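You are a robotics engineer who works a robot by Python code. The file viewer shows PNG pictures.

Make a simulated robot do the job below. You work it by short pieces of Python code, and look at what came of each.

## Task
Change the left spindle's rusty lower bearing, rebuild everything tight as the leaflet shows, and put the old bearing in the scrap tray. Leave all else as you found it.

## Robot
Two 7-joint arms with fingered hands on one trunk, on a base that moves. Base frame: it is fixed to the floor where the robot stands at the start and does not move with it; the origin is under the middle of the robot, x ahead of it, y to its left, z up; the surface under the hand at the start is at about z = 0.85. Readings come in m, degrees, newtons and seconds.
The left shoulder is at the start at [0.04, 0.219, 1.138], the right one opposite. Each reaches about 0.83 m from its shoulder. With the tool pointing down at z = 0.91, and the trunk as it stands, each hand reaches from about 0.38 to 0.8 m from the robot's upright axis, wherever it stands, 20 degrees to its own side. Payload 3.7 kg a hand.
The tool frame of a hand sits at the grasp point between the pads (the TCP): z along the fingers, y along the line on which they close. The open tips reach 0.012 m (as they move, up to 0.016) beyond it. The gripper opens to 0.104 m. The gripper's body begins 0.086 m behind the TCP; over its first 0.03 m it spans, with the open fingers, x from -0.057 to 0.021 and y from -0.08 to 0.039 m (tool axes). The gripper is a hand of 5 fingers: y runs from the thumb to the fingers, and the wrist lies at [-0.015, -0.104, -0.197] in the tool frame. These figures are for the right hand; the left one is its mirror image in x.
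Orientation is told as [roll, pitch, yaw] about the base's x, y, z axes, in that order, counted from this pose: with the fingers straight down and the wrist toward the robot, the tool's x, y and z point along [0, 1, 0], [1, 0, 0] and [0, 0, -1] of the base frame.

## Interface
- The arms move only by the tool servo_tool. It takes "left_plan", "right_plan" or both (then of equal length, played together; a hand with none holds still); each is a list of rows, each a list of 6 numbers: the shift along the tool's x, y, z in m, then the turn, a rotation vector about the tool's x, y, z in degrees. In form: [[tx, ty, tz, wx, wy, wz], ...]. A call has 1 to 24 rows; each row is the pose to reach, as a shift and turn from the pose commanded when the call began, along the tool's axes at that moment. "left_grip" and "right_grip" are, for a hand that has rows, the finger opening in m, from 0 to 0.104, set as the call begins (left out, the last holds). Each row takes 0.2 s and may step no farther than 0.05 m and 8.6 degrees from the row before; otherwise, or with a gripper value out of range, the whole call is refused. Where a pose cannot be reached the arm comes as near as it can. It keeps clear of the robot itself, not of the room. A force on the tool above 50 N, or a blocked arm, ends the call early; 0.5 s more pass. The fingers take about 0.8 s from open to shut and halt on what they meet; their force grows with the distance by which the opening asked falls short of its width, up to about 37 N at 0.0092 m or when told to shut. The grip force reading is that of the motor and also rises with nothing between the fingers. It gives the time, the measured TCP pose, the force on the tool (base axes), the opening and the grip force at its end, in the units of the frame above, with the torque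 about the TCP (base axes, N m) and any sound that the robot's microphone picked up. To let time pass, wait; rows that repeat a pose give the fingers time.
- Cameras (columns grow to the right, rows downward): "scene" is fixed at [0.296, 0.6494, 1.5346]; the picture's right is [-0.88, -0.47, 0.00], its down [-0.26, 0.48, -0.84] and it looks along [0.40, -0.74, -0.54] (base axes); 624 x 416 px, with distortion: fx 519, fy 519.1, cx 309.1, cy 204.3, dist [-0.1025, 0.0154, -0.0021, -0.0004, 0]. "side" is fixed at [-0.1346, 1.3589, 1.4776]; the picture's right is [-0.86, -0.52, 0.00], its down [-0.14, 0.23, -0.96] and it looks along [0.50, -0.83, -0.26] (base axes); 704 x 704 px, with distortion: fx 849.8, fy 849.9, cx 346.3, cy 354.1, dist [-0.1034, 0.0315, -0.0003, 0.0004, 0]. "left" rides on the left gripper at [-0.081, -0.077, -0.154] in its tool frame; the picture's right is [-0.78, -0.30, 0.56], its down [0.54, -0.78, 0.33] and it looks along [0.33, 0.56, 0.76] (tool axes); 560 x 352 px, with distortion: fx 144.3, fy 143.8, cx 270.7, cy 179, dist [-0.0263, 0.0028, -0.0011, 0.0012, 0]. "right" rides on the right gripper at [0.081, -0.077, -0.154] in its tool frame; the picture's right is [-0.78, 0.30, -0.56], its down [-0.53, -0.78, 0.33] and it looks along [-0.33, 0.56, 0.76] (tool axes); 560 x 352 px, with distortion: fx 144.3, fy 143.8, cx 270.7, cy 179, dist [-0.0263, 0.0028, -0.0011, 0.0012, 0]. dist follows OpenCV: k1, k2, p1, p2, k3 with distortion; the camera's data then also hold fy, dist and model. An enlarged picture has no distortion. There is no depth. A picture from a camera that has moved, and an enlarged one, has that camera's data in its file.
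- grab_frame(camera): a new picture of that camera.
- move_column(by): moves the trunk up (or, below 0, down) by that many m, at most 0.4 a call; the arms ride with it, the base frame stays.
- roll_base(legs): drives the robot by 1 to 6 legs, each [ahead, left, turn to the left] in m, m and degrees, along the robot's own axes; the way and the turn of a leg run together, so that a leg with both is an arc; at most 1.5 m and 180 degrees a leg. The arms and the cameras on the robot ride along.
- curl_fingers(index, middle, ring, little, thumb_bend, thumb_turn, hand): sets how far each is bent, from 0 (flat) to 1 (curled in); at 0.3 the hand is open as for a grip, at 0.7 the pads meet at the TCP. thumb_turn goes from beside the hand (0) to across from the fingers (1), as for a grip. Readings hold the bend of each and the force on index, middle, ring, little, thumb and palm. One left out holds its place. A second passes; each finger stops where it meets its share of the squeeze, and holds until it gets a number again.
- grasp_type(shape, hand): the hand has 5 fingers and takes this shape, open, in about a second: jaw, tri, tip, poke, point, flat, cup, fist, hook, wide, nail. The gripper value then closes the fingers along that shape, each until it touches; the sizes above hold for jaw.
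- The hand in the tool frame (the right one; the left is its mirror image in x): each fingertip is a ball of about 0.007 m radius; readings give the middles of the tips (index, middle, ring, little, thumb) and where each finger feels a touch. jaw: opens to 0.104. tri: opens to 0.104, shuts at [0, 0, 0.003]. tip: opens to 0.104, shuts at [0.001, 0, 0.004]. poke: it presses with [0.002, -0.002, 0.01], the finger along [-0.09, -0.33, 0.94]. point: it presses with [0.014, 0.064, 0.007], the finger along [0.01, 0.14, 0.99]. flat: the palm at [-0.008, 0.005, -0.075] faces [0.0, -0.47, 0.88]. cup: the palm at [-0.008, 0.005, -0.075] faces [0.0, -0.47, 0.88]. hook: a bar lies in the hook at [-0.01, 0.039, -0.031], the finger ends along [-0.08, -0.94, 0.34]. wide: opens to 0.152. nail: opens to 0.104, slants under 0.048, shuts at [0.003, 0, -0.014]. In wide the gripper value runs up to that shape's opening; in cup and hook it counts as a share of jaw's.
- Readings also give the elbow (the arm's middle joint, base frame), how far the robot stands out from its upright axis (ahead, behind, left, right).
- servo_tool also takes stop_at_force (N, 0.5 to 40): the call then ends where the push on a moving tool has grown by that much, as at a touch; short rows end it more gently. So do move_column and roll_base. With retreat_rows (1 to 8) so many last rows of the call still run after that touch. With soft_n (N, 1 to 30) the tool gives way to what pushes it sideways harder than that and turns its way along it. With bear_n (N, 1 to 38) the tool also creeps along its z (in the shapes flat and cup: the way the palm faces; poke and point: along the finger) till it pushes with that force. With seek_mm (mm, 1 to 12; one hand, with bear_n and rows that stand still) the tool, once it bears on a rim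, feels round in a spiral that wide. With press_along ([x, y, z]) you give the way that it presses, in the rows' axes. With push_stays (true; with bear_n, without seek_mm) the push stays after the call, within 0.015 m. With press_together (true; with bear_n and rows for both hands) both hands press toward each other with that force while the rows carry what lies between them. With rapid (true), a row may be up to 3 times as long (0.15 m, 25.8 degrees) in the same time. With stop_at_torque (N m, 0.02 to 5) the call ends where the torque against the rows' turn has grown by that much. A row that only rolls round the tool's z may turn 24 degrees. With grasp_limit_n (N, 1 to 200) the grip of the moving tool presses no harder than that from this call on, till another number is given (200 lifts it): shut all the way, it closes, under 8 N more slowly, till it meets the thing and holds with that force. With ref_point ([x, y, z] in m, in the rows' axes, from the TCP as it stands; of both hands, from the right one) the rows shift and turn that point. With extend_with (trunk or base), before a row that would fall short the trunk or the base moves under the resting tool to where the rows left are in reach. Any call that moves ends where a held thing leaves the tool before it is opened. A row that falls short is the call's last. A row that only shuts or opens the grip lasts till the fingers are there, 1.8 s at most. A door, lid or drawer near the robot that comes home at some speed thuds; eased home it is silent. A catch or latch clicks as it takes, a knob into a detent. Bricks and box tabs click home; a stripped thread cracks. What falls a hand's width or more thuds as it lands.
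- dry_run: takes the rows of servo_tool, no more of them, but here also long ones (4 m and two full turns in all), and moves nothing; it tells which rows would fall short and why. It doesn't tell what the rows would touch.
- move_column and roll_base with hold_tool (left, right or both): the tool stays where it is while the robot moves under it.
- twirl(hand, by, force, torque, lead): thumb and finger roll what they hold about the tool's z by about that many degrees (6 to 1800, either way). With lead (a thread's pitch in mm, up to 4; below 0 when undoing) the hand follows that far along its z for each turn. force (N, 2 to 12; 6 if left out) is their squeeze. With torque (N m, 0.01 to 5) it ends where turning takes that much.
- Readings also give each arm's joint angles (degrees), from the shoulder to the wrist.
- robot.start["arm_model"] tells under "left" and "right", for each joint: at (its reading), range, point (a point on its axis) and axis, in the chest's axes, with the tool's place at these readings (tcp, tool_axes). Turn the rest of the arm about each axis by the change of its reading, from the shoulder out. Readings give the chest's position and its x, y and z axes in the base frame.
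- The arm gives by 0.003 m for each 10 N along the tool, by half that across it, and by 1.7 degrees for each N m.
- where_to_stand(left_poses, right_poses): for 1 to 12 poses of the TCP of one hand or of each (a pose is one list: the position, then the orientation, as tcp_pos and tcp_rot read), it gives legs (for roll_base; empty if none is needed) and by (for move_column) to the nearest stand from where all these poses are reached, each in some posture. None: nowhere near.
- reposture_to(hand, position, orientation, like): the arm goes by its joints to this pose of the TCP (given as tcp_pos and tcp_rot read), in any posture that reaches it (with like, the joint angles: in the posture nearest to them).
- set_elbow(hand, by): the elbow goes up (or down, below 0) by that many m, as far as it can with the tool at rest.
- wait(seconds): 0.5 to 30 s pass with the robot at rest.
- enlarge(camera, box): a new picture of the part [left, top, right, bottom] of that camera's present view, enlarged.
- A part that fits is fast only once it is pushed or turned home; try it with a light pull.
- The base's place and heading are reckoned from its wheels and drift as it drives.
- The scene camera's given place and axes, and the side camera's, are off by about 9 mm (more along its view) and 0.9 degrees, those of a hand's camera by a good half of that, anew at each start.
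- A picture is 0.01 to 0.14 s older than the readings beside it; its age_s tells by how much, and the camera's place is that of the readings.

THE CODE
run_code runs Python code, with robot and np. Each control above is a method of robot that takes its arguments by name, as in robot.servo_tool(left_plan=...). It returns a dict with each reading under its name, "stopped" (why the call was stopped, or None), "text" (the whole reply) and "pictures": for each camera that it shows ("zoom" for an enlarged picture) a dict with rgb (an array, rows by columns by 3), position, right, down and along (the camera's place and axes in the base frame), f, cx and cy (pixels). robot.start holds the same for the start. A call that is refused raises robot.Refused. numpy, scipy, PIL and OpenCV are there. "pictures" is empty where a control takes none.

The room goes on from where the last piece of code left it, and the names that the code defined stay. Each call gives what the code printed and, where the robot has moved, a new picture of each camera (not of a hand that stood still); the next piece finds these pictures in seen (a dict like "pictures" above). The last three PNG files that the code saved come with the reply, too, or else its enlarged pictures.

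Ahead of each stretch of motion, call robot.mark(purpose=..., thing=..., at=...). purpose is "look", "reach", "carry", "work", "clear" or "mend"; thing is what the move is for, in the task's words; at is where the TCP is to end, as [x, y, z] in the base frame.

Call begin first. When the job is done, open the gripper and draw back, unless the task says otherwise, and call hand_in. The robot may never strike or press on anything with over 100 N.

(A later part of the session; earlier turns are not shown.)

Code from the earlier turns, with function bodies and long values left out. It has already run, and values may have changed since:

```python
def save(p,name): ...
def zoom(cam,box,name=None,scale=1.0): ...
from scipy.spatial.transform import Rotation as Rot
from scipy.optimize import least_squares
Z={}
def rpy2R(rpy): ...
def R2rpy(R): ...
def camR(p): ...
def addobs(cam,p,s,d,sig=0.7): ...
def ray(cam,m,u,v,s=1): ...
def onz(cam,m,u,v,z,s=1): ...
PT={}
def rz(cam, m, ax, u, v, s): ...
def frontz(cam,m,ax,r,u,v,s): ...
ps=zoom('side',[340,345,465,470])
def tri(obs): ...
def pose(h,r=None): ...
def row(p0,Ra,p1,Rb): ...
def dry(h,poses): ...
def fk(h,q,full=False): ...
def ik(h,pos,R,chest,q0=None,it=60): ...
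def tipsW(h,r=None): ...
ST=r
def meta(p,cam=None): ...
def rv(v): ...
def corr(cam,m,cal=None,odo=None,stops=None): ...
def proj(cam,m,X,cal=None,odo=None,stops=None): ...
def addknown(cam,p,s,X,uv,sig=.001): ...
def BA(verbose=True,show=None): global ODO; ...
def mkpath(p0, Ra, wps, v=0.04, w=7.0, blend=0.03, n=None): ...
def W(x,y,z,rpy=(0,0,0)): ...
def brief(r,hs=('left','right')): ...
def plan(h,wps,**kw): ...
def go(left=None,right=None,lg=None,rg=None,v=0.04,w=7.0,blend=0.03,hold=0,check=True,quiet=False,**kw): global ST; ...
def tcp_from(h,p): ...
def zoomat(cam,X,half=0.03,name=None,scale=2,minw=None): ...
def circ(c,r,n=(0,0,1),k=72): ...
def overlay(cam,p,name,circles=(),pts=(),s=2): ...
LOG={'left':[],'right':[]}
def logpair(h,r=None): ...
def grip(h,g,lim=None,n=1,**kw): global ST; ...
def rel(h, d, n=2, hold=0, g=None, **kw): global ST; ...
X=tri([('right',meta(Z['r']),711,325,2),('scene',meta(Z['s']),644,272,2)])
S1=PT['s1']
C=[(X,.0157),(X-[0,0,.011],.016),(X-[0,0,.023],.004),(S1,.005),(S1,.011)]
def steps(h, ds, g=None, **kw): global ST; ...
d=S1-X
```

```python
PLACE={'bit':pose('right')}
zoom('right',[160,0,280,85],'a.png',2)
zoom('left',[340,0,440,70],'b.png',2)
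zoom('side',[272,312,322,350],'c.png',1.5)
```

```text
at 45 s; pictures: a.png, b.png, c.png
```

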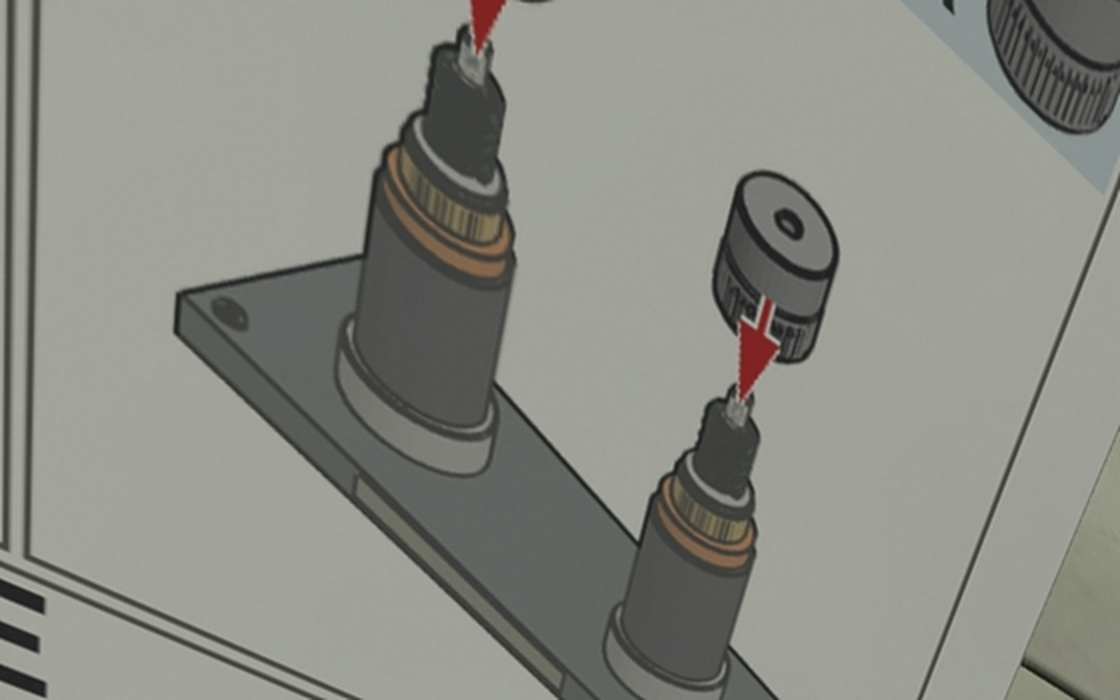

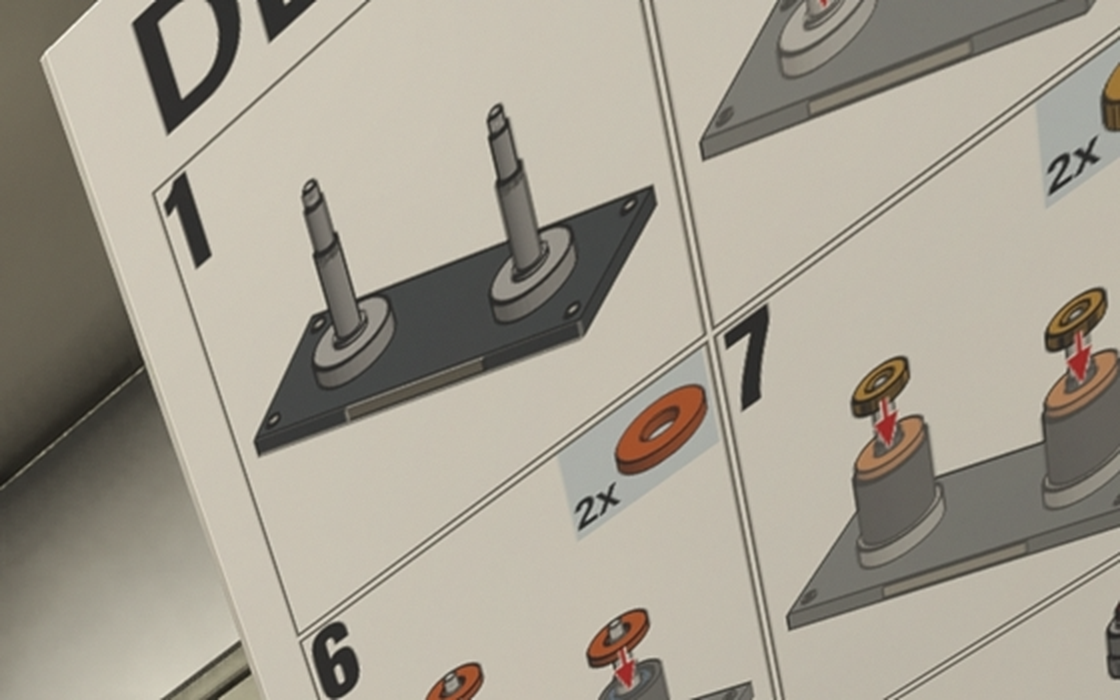

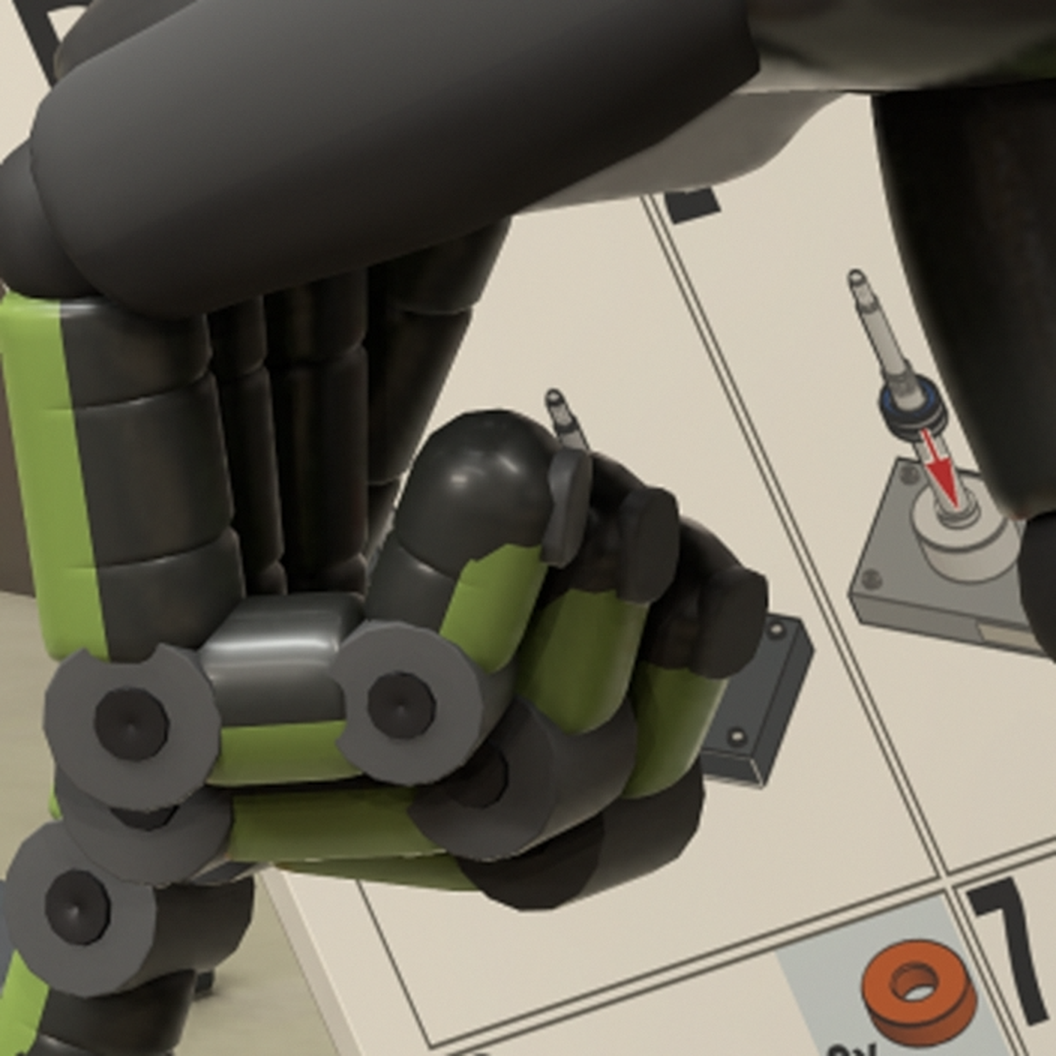

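```python
AX=PT['capL'][:2].copy(); zc=PT['capL'][2]
robot.mark(purpose='clear',thing='red bit',at=[.58,-.25,1.07])
r=grip('right',0.05)
ST=robot.grasp_type(shape='tri',hand='left')
robot.mark(purpose='reach',thing='chuck of the left spindle',at=[AX[0],AX[1],1.05])
r=go(left=[W(.615,.08,1.10,(0,0,-80)),W(AX[0],AX[1],1.085,(0,0,-100)),W(AX[0],AX[1],1.05,(0,0,-105))],right=[W(.678,-.44,.96,(0,0,-30)),W(.58,-.26,1.08,(0,0,8))],lg=.064,w=7.5)
print(r['left_fingertips'],r['left_joint angles'],r['right_joint angles'])
logpair('left'); logpair('right')
Z['l']=zoomat('left',[PT[n] for n in('FL','NL','NR','capL')],.02,'a.png'); Z['r']=zoomat('right',[[*AX,.9],[*AX,1.05]],.04,'b.png')
print(tcp_from('left',Z['l'])[0])
```

```text
t 46.9 stopped: None
  right [0.6789, -0.4401, 0.881] [0.0, -0.1, -29.8] F [-0.05, -0.1, 0.12] T [0.01, -0.04, -0.02] open 0.0506 gf 0.1 ff [0.0, 0.1, 0.1, 0.0, 0.1, 0.0]
   tips [0.0094, 0.0317, 0.0034] [-0.0089, 0.0316, 0.0035] [0.0008, -0.0325, 0.0034]
t 52.3 stopped: None
  left [0.6103, 0.0105, 1.0497] [-0.4, 0.2, -105.0] F [-0.7, -0.2, 0.1] T [0.01, -0.01, 0.0] open 0.0638 gf 0.0 ff [0.0, 0.1, 0.0, 0.1, 0.0, 0.0]
  right [0.5801, -0.2582, 1.08] [-0.1, 0.3, 7.8] F [-0.7, -0.3, -0.1] T [0.01, 0.0, 0.01] open 0.0506 gf 0.1 ff [0.0, 0.0, 0.0, 0.1, 0.1, 0.1]
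[[-0.009, 0.0391, 0.0041], [0.0088, 0.0391, 0.0035], [0.0253, -0.0075, -0.0551], [0.0357, -0.0088, -0.0608], [0.0003, -0.0401, 0.0036]] [87.2, 18.4, -62.5, 72.3, 107.9, -90.7, -47.7] [88.1, 62.8, -58.5, 116.6, -103.5, 90.7, -137.7]
[0.6093 0.012  1.0498]
at 52 s; pictures: scene, right, left, side, a.png, b.png
```

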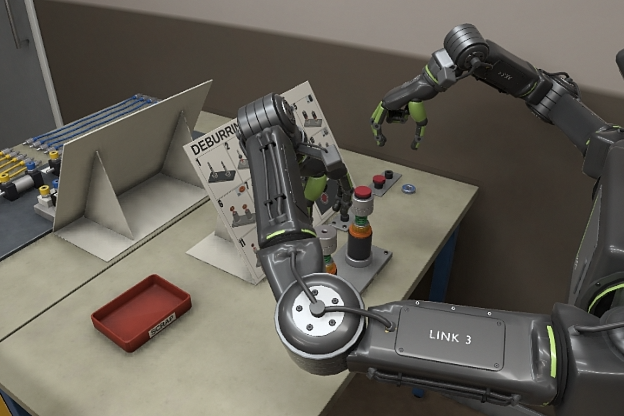

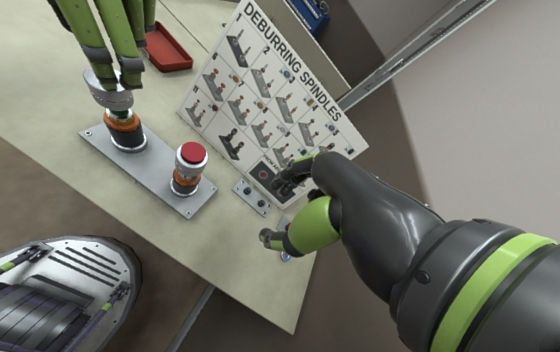

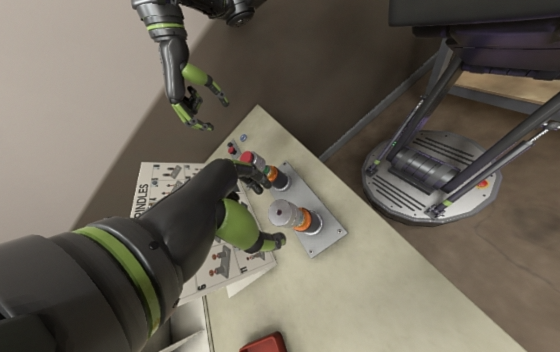

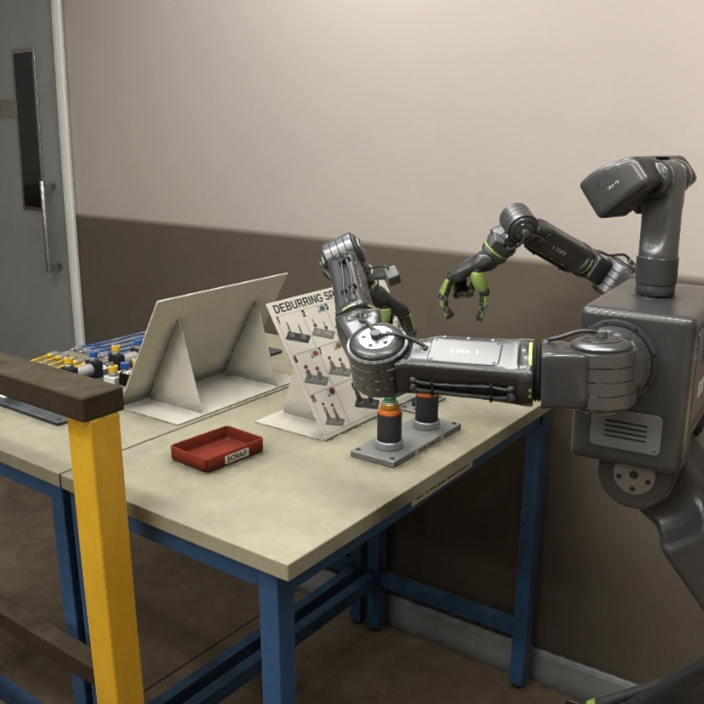

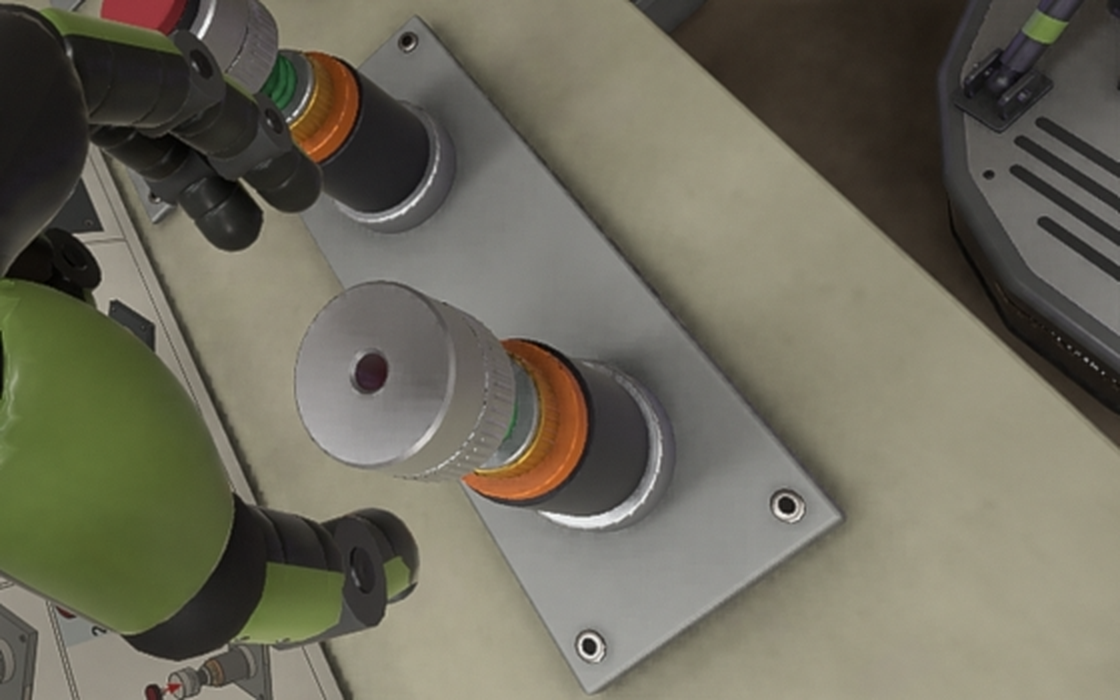

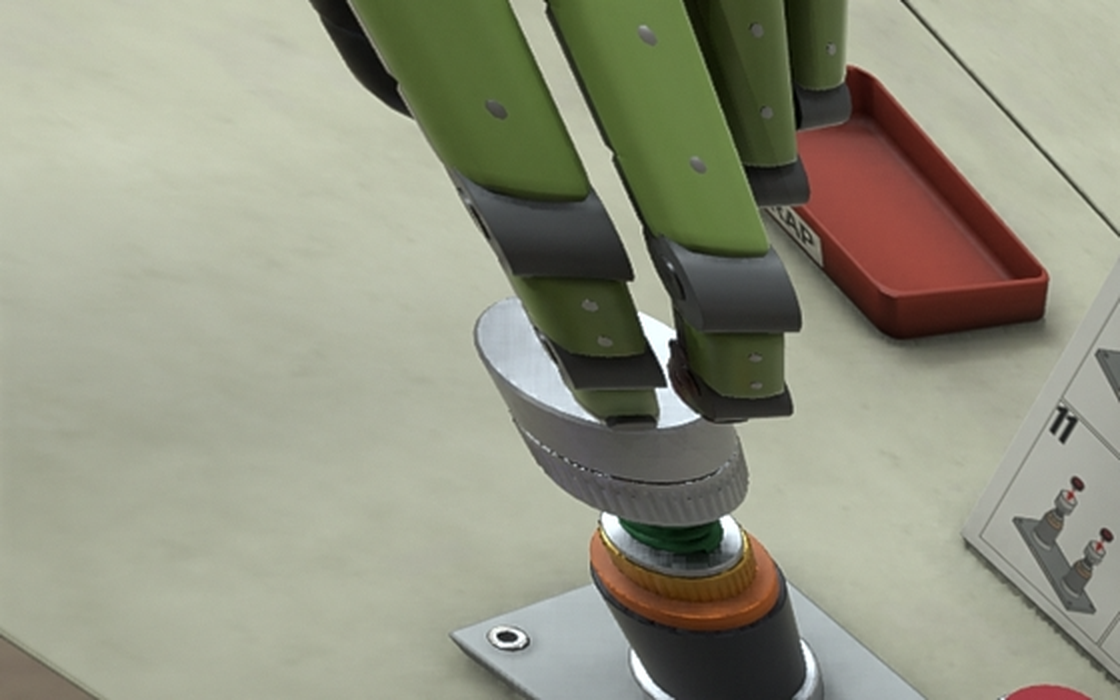

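```python
addobs('left',Z['l'],2,dict(FL=(590,646),NL=(787,505),NR=(408,41)))
addobs('right',Z['r'],2,dict(NL=(506,635)))
s=BA(show=['capL','s1','p1','nb','FL'])
print(onz('left',meta(Z['l']),369,372,PT['capL'][2]-.011,2))
AX=PT['capL'][:2].copy(); zc=PT['capL'][2]
MOUNT={'left':(np.array([-.081,-.077,-.1543]),LOG['left'][0][1]),'right':(np.array([.081,-.077,-.1543]),LOG['right'][0][1])}
def remount():
    for h in LOG:
        MOUNT[h]=(MOUNT[h][0],Rot.from_matrix(np.array([b for a,b in LOG[h]])).mean().as_matrix())
remount()
for h in LOG: print(h,[np.round(a*1000,1) for a,b in LOG[h]],[np.round(Rot.from_matrix(MOUNT[h][1].T@b).as_rotvec(degrees=True),2) for a,b in LOG[h]])
print(tcp_from('left',Z['l'])[0],pose('left')[0])
```

```text
rms 0.47339166696148555 max 1.4748175721095842 known [-0.6  1.2  0.4  1.   1.1 -0.5  1.6  0.5 -0.1 -0.7  0.2  0.4  0.4 -0.3  0.1  0.5  0.7  0.6 -0.8  0.6 -1.  -0.8]
scene [-3.3  3.7 -2.7] [ 0.13  0.13 -0.02] sd [1.6 1.3 1.9]
side [-5.2  5.5  0. ] [-0.03 -0.78 -0.3 ] sd [2.7 2.3 3.3]
left [ 0.7 -5.8 -9.6] [ 0.36  0.11 -0.42] sd [0.6 0.8 0.7]
right [-2.5 -5.2  5.9] [-0.25 -0.55  0.68] sd [0.6 0.5 0.7]
odo [-0.001  -0.001   0.0009] [0.0006 0.0009 0.0014]
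FL [0.6537 0.0531 0.8658] [0.5 0.5 0.8]
capL [0.6111 0.0069 1.0295] [0.4 0.5 0.6]
nb [ 0.6058 -0.4643  0.8612] [0.6 0.8 0.9]
p1 [ 0.6914 -0.2619  0.8748] [0.5 0.6 0.8]
s1 [ 0.678  -0.439   0.8711] [0.6 0.8 0.9]
[0.6115 0.0066 1.0185]
left [array([ -81. ,  -76.6, -156. ]), array([ -81.4,  -78.3, -154.5]), array([ -82.6,  -78.2, -155.8])] [array([ 0.03,  0.07, -0.06]), array([-0.14,  0.  , -0.  ]), array([ 0.11, -0.07,  0.06])]
right [array([  80.4,  -76.4, -154.7]), array([  80.8,  -76.8, -153.8]), array([  81.9,  -76.7, -154. ]), array([  78.2,  -78.1, -154.7])] [array([-0.01, -0.03,  0.13]), array([ 0.06,  0.05, -0.06]), array([-0.04, -0.  , -0.07]), array([-0.  , -0.02,  0.01])]
[0.609  0.0117 1.0514] [0.6103 0.0105 1.0497]
at 52 s; pictures: none, as the robot has not moved
```

```python
def pose(h,r=None):
    if r is not None: return np.array(r[h+'_tcp_pos']),rpy2R(r[h+'_tcp_rot'])
    p1=np.array(ST[h+'_tcp_pos']); Ra=rpy2R(ST[h+'_tcp_rot'])
    c=robot.grab_frame(camera=h)['pictures'][h]; p2,Rb=tcp_from(h,c)
    R=Rot.from_matrix(np.array([Ra,Rb])).mean().as_matrix(); p2=c['position']-R@MOUNT[h][0]
    return .4*p1+.6*p2,R
def touchc(h,rad=None,r=None):
    r=r or ST; T=r.get(h+'_touch'); P=np.array([t for t in (T or []) if t is not None]); 
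    if len(P)<3: print('   touch',T); return
    s=least_squares(lambda x:np.linalg.norm(P[:,:2]-x[:2],axis=1)-x[2],[0,0,.02]); print('   touch centre',np.round(s.x*1000,1),'z',np.round(P[:,2]*1000,1)); return s.x
robot.mark(purpose='reach',thing='chuck of the left spindle',at=[AX[0],AX[1],1.007])
r=go(left=[W(AX[0],AX[1],1.03,(0,0,-105)),W(AX[0],AX[1],1.007,(0,0,-105))],v=.02)
print(pose('left')[0])
r=grip('left',0.0,20,n=2); touchc('left'); print([ (k,v) for k,v in r.items() if 'allow' in k])
Z['l']=zoomat('left',[*AX,1.0],.045,'a.png')
```

```text
t 53.4 stopped: None
  left [0.6122, 0.0054, 1.0063] [0.4, 0.0, -105.0] F [-0.6, 0.0, -0.6] T [0.0, 0.01, 0.02] open 0.0638 gf 0.1 ff [0.1, 0.0, 0.0, 0.1, 0.1, 0.1]
[0.6117 0.0059 1.0071]
t 55.5 stopped: None
  left [0.6122, 0.0055, 1.0068] [0.4, 0.0, -105.0] F [0.12, -0.14, 0.12] T [0.02, 0.02, -0.01] open 0.0333 gf 15.6 ff [7.1, 5.4, 0.0, 0.0, 13.0, 0.0]
   tips [-0.0091, 0.0225, 0.004] [0.0092, 0.0216, 0.0035] [0.0002, -0.0274, 0.0034]
   touch centre [-0.8 -1.4 20.8] z [4.2 3.9 2.9]
[("left joints allow a turn about the tool's z of", [60.0, -230.0])]
at 55 s; pictures: scene, left, side, a.png
```

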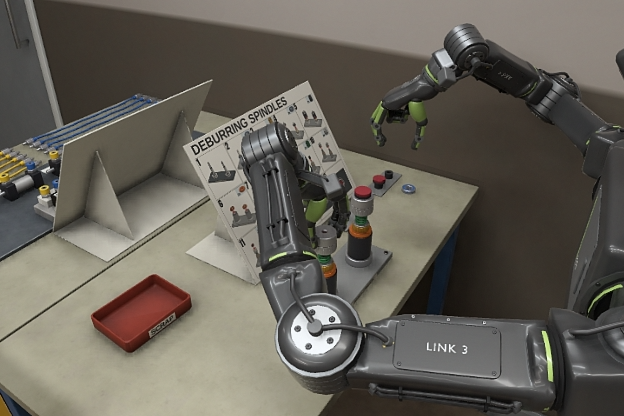

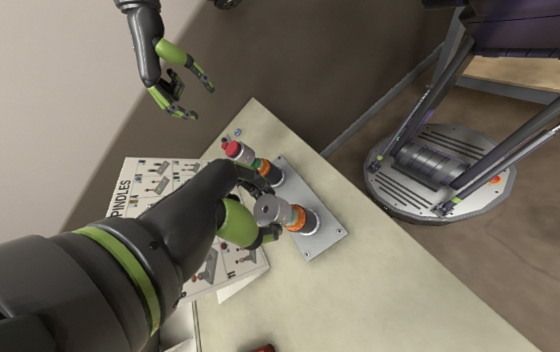

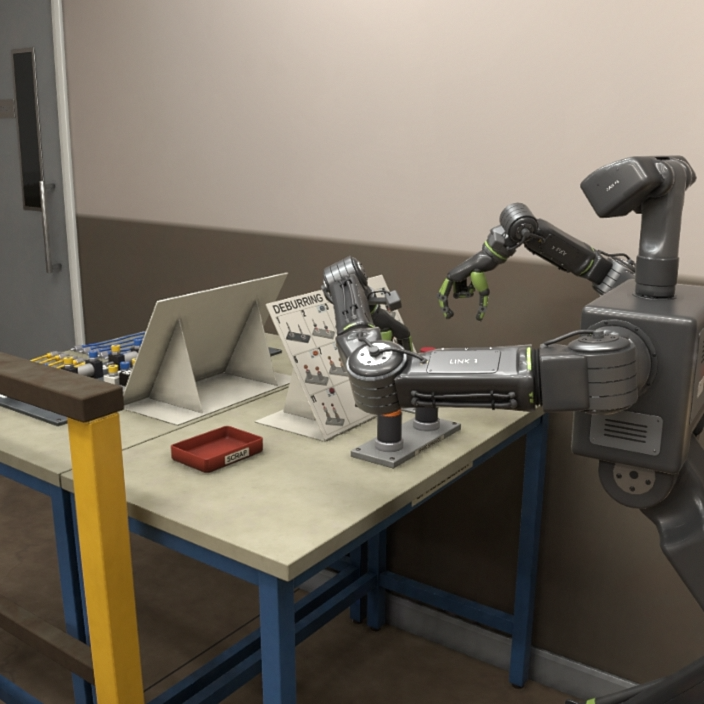

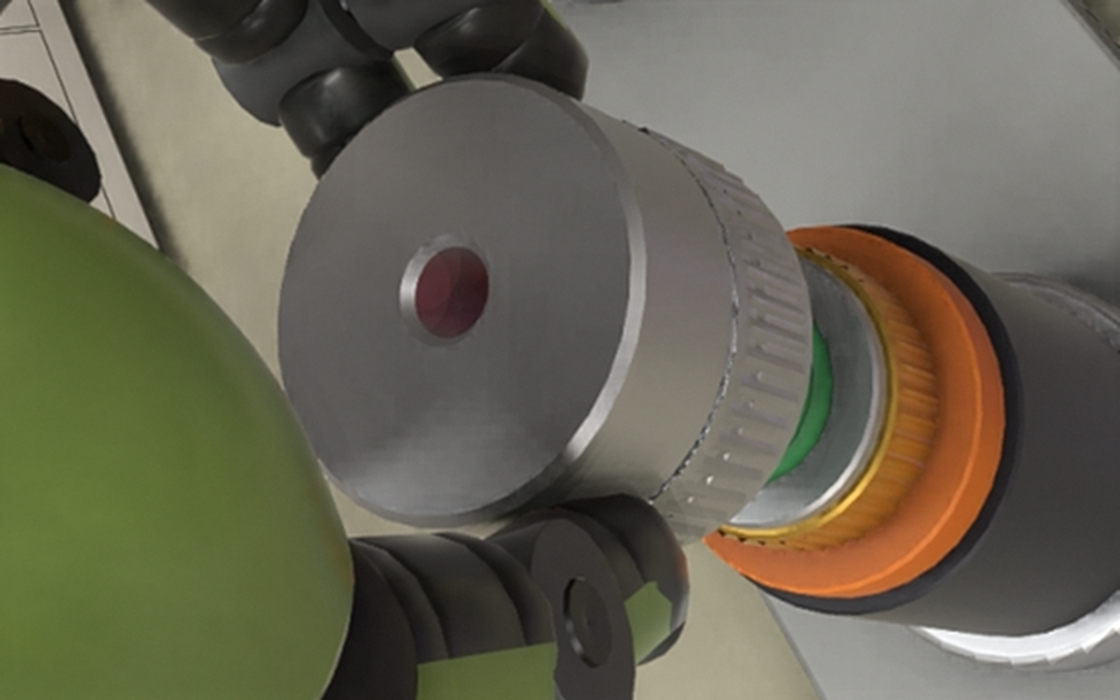

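```python
def turnrows(h,angs,dz=None,ax=None):
    # turn about the vertical through ax by the cumulative angles (deg, + = anticlockwise from above)
    p_,R=pose(h); ax=AX if ax is None else ax; A=np.array([ax[0],ax[1],p_[2]]); rows=[]
    for i,a in enumerate(angs):
        Q=rv(np.array([0,0,np.radians(a)])); p1=A+Q@(p_-A)+[0,0,0 if dz is None else dz[i]]
        rows.append(row(p_,R,p1,Q@R))
    return rows
def turn(h,angs,dz=None,g=None,**kw):
    global ST
    a={h+'_plan':turnrows(h,angs,dz)}
    t=robot.dry_run(**a)['text']
    if 'fall short' in t: print(t); raise RuntimeError('short')
    if g is not None: a[h+'_grip']=g
    ST=robot.servo_tool(**a,**kw); brief(ST,[h]); return ST
robot.mark(purpose='work',thing='chuck: unscrew it',at=[AX[0],AX[1],1.007])
Z['l0']=Z['l']
r=turn('left',[2,4,6,8,10,12],stop_at_torque=.15); touchc('left')
Z['l']=zoomat('left',[*AX,1.0],.045,'a.png')
```

```text
t 57.4 stopped: None
  left [0.6124, 0.0046, 1.0061] [0.1, 0.0, -93.2] F [-1.2, -0.9, -0.5] T [-0.06, 0.01, -0.04] open 0.0317 gf 20.4 ff [10.5, 8.7, 0.0, 0.0, 18.0, 0.0]
   touch centre [-1.6 -1.7 20.3] z [3.8 3.8 2.5]
at 57 s; pictures: scene, left, side, a.png
```

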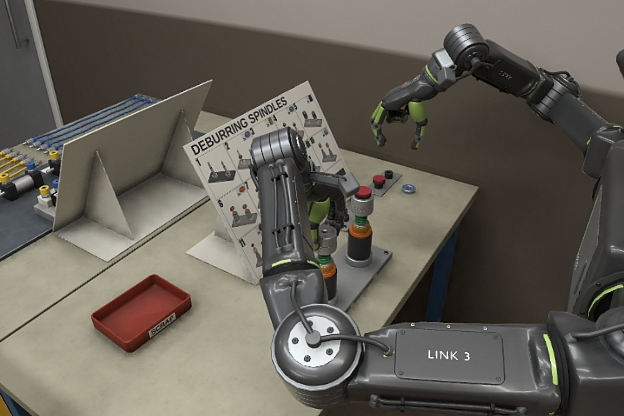

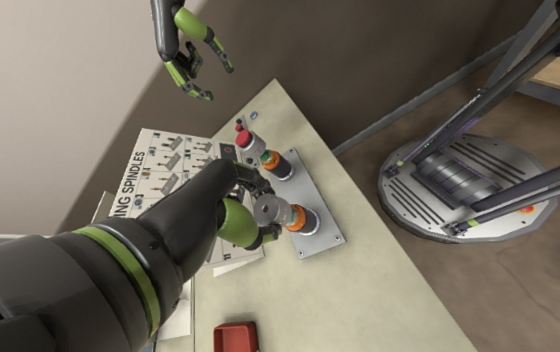

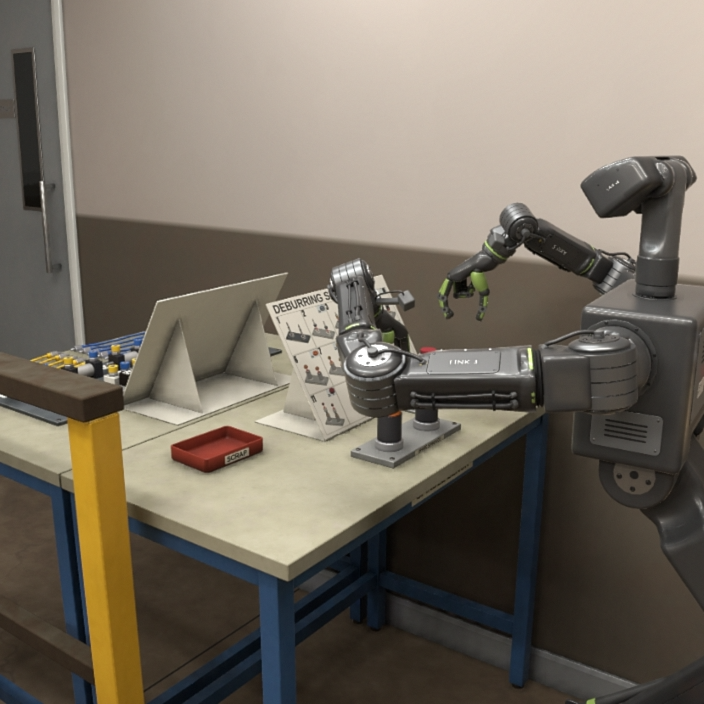

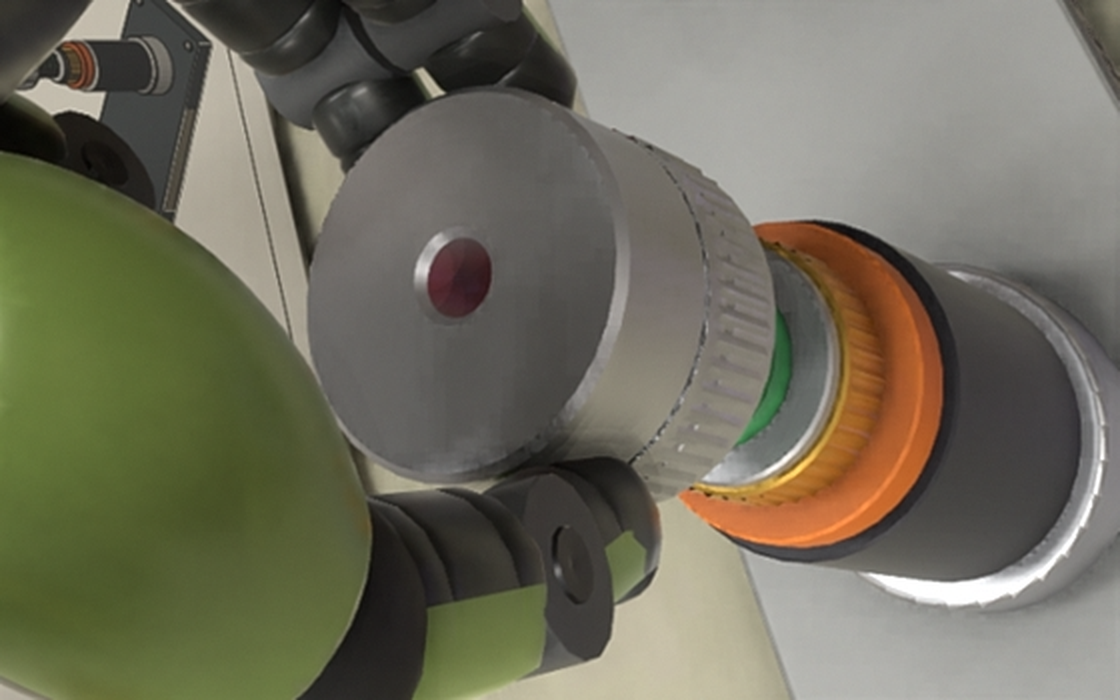

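```python
def ramp(total,step=8.2):
    n=int(np.ceil(abs(total)/step+1.2)); wt=np.minimum(1,np.minimum((np.arange(n)+1)/2.0,(n-np.arange(n))/2.0))
    return list(np.cumsum(wt)/wt.sum()*total)
a=ramp(133)
r=turn('left',a,[x/360*.003 for x in a],stop_at_torque=.4); touchc('left'); print(r['left_joint angles'],r['left_elbow'])
Z['l']=zoomat('left',[*AX,1.0],.045,'a.png'); Z['r']=zoomat('right',[*AX,.99],.05,'b.png')
```

```text
t 61.3 stopped: None
  left [0.6122, 0.0084, 1.0078] [-0.4, -0.3, 40.0] F [-2.9, 0.7, -1.1] T [-0.01, 0.02, -0.05] open 0.0311 gf 19.9 ff [9.9, 7.7, 0.1, 0.0, 19.6, 0.0]
   touch centre [-1.8 -2.2 21. ] z [4.3 4.1 2.4]
[101.9, 8.0, -91.5, 92.1, 69.2, -109.1, 118.4] [0.4681, 0.2438, 1.2036]
at 61 s; pictures: scene, left, side, a.png, b.png
```

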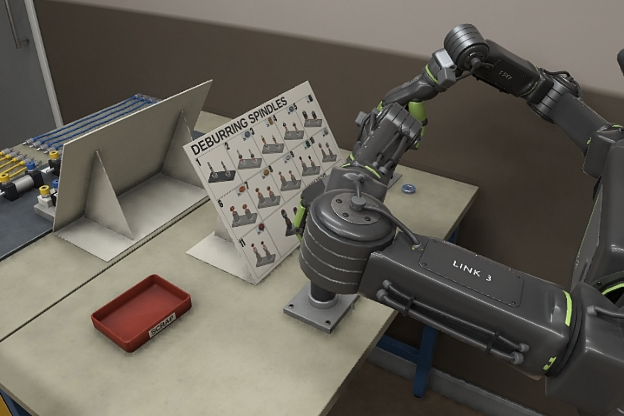

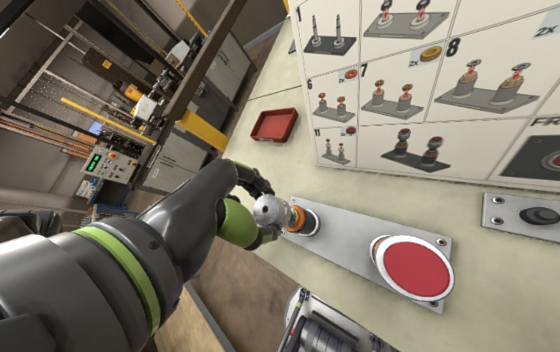

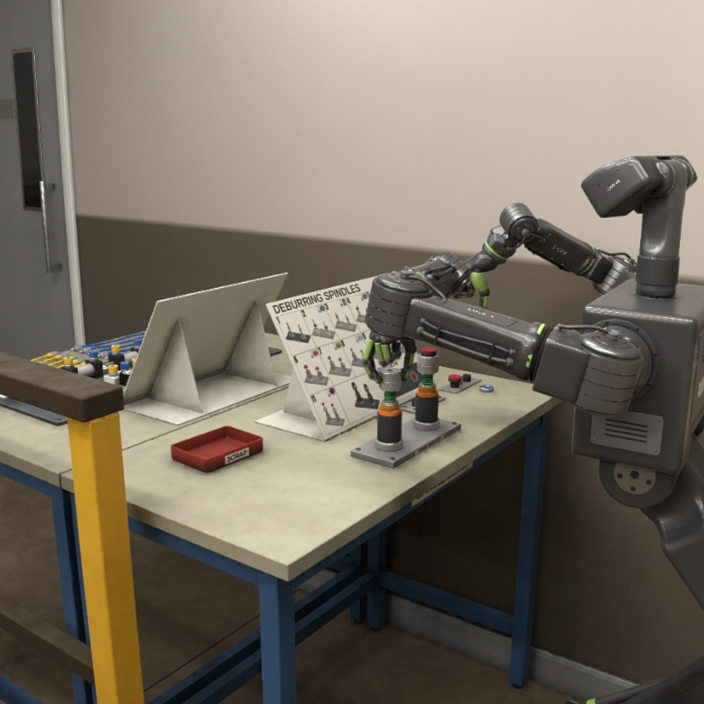

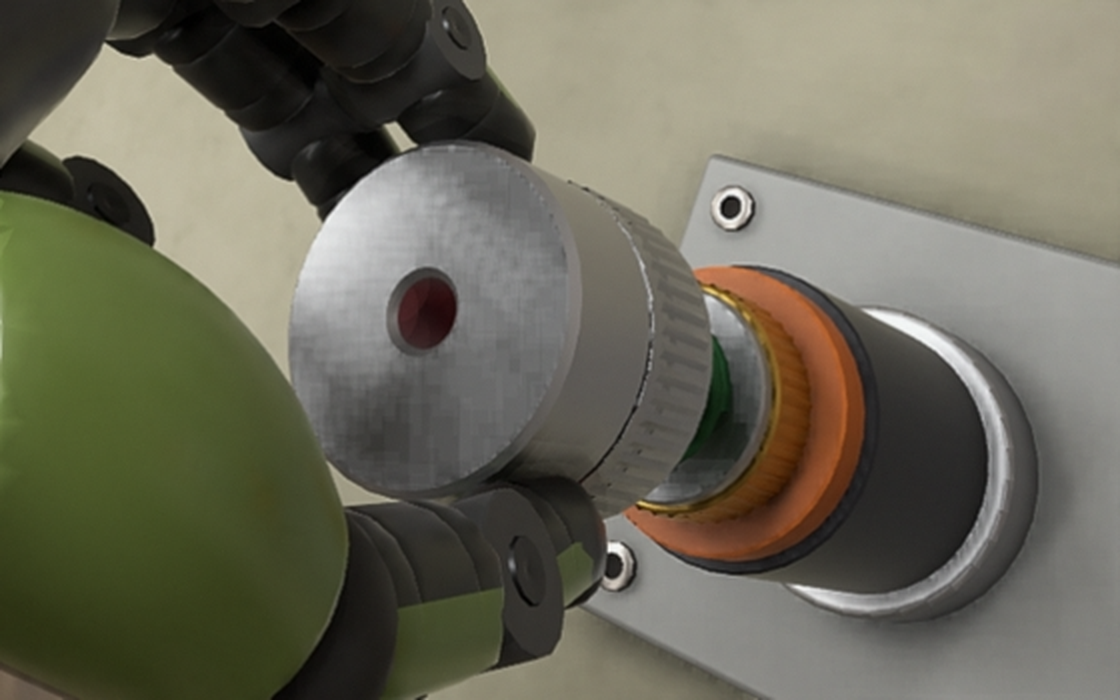

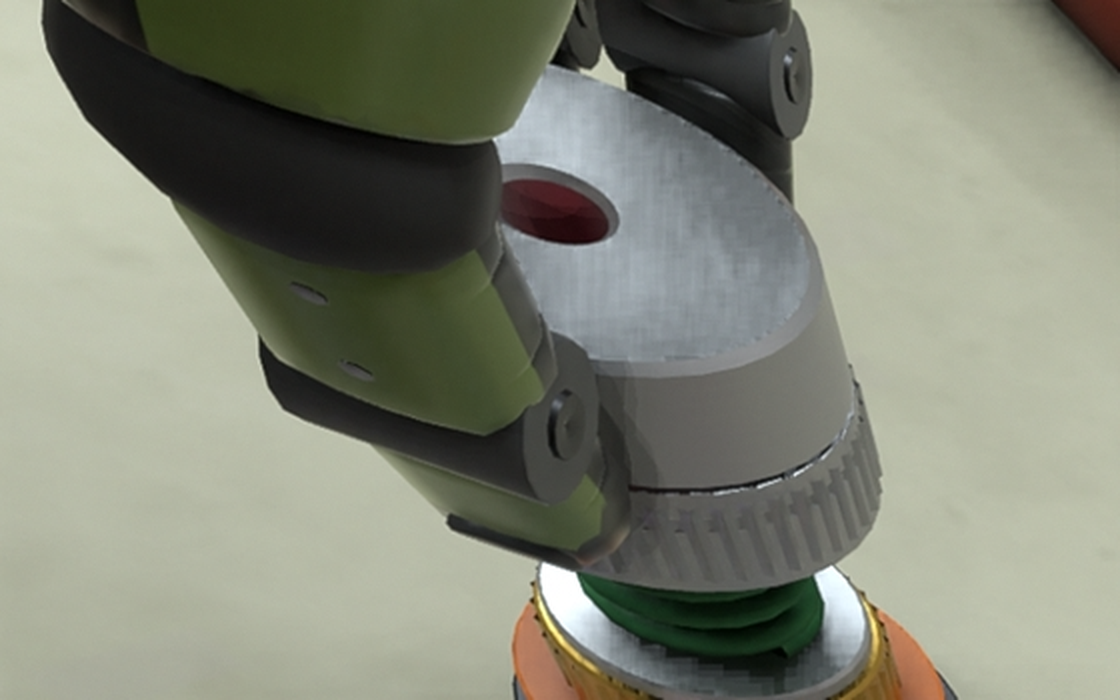

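```python
p=zoom('side',[340,345,465,470],'a.png',1.6)
r=rel('left',[0,0,.004],n=2,stop_at_force=4)
p=zoom('side',[340,345,465,470],'b.png',1.6)
```

```text
t 62.4 stopped: stopped in row 2 (left hand): the force on the tool changed by as much as was asked; the commanded pose now lies on the row's line, as far along as the tool got
  left [0.612, 0.0088, 1.008] [-0.2, -0.4, 40.1] F [-3.8, 1.9, 0.2] T [-0.01, 0.03, -0.04] open 0.0311 gf 20.4 ff [10.1, 6.9, 0.0, 0.0, 18.8, 0.1]
at 62 s; pictures: scene, side, a.png, b.png
```

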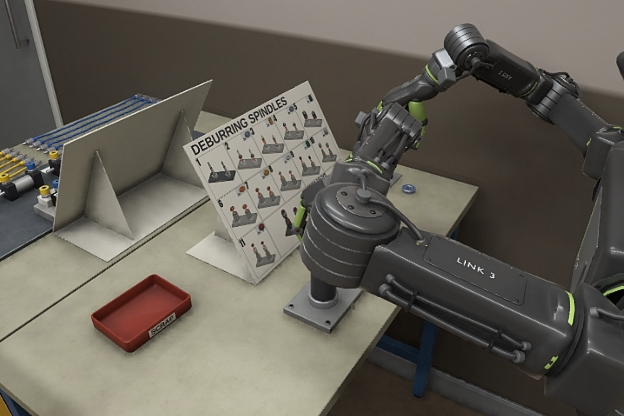

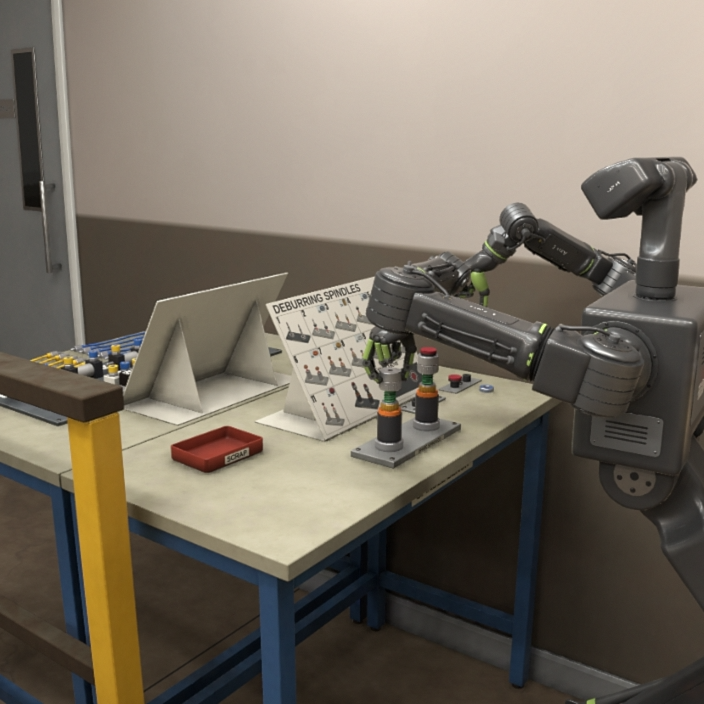

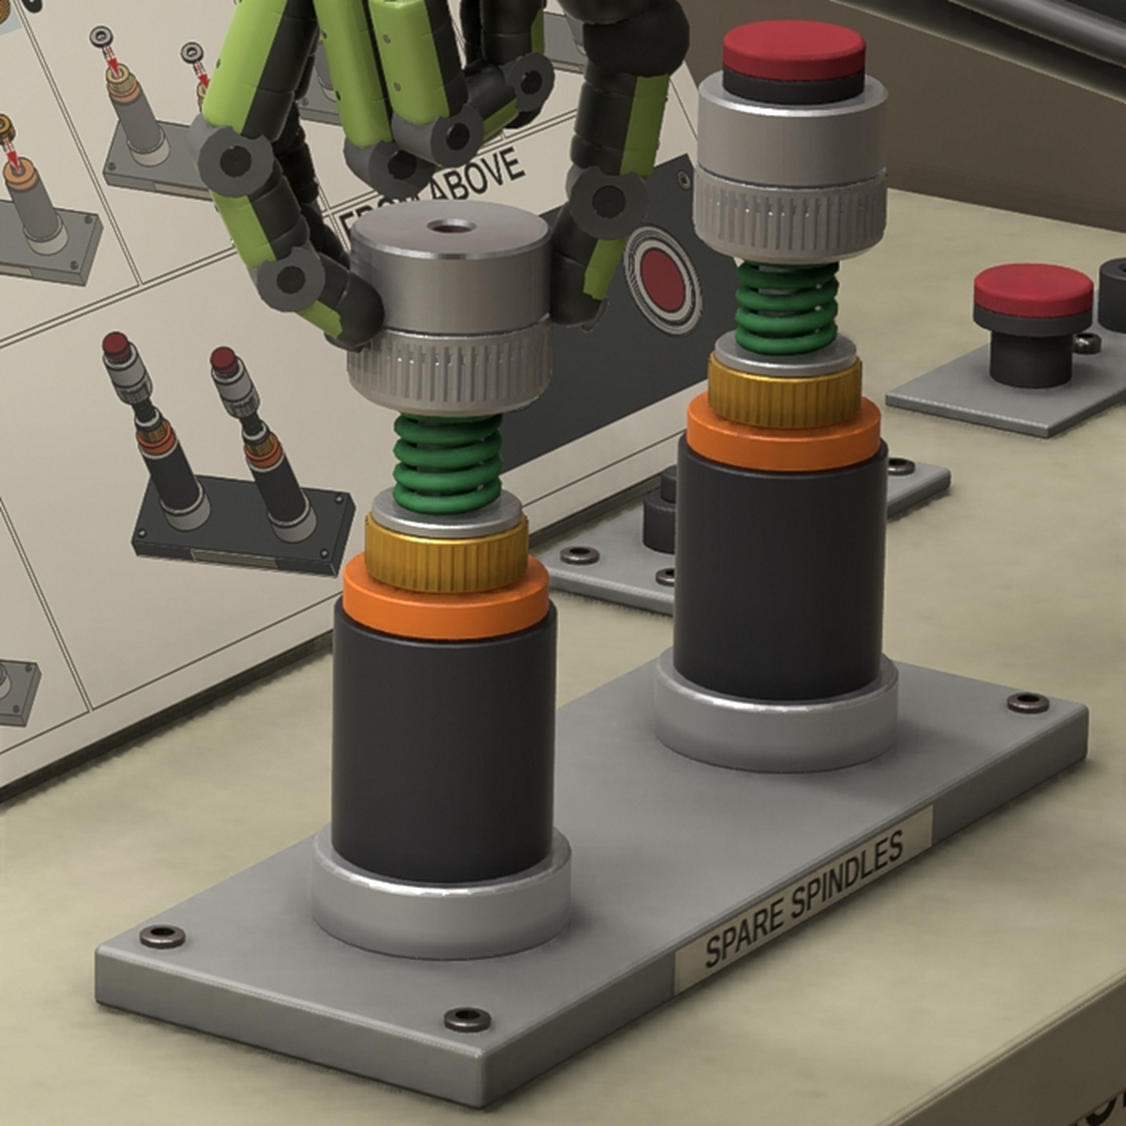

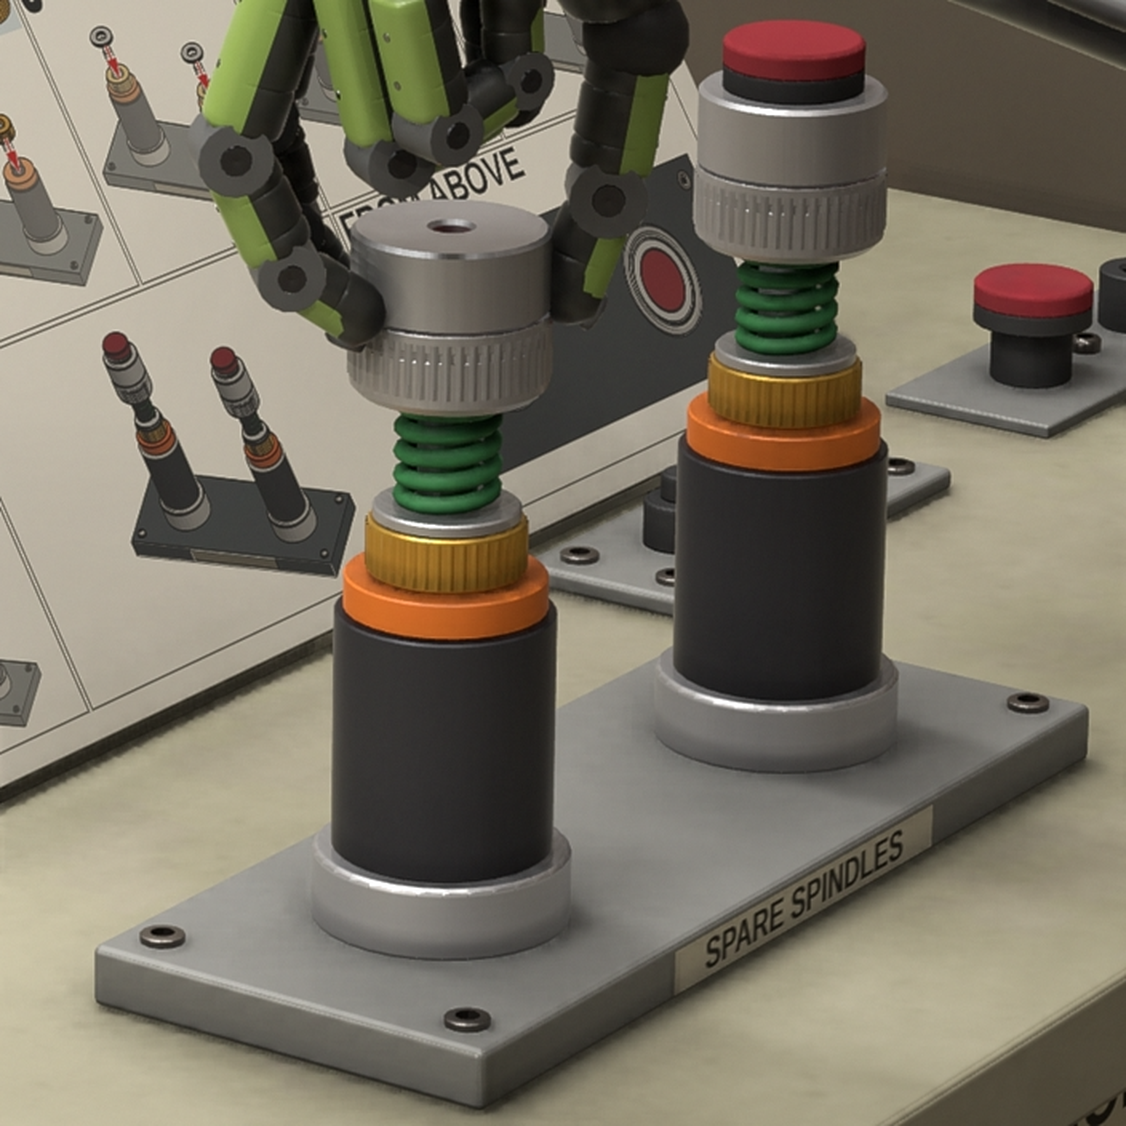

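```python
SB=[340,345,465,470]
def groove(p,v0=180,v1=225):
    g=np.asarray(p['rgb']).astype(float).mean(2)[:,274:296].mean(1); g=g[v0:v1]; k=np.argmin(g[2:-2]-0.5*(g[:-4]+g[4:]))+2
    a,b,c=g[k-1:k+2]; v=v0+k+0.5*(a-c)/(a-2*b+c)
    return frontz('side',meta(p),AX,.0213,285,v,1)
G0=groove(ps); print(G0,groove(p)-G0)
def yaw(h): return R2rpy(pose(h)[1])[2]
def rewind(h,toyaw,z,g,ax=None):
    # open and swing back about the spindle, ending centred on it
    global ST
    ax=AX if ax is None else ax
    p_,R=pose(h); y0=R2rpy(R)[2]; tot=toyaw-y0
    n=int(np.ceil(abs(tot)/21+1.2)); wt=np.minimum(1,np.minimum((np.arange(n)+1)/3.0,(n-np.arange(n))/2.0)); u=np.cumsum(wt)/wt.sum()
    if np.abs(np.diff(np.r_[0,u])*tot).max()>23.5:
        n+=1; wt=np.minimum(1,np.minimum((np.arange(n)+1)/3.0,(n-np.arange(n))/2.0)); u=np.cumsum(wt)/wt.sum()
    rows=[[0]*6]+[[0,0,0,0,0,-tot*x] for x in u]
    R1=R@rv(np.array([0,0,-np.radians(tot)])); last=row(p_,R,[ax[0],ax[1],z],rpy2R([0,0,toyaw]))
    rows.append(last)
    ST=robot.servo_tool(**{h+'_plan':rows,h+'_grip':g}); brief(ST,[h]); return ST
robot.mark(purpose='work',thing='chuck: unscrew it',at=[AX[0],AX[1],1.008])
r=rewind('left',-120,1.0075,.056); print(pose('left')[0])
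r=grip('left',0.0,20,n=1); touchc('left')
a=ramp(150)
r=turn('left',a,[x/150*.0024 for x in a],stop_at_torque=.4); touchc('left')
p=zoom('side',SB,'a.png',1.2); print('rise',groove(p)-G0)
```

```text
1.000862161055128 0.0006369057597168659
t 66.4 stopped: None
  left [0.6127, 0.006, 1.0081] [-0.2, -0.3, -120.0] F [-0.6, -0.4, -0.1] T [0.01, 0.01, -0.02] open 0.0564 gf 0.0 ff [0.0, 0.1, 0.0, 0.0, 0.1, 0.0]
[0.6118 0.0068 1.0077]
t 67.7 stopped: None
  left [0.6127, 0.0056, 1.0078] [-0.1, -0.1, -119.9] F [0.04, -0.06, 0.06] T [-0.02, 0.03, 0.04] open 0.0355 gf 20.3 ff [6.7, 6.3, 0.1, 0.0, 12.9, 0.0]
   tips [-0.0097, 0.0245, 0.0044] [0.0093, 0.0238, 0.0037] [-0.0008, -0.025, 0.0033]
   touch centre [-1.6  0.7 21. ] z [3.9 3.7 3. ]
t 72.1 stopped: None
  left [0.6093, 0.0083, 1.0083] [-0.2, -0.1, 30.1] F [0.5, 2.4, -4.9] T [0.0, -0.06, -0.03] open 0.0323 gf 20.0 ff [11.1, 9.8, 0.0, 0.1, 17.9, 0.1]
   touch centre [-2.2  0.5 21.3] z [4.1 4.8 3.2]
rise 0.0012108559262720142
at 72 s; pictures: scene, left, side, a.png
```

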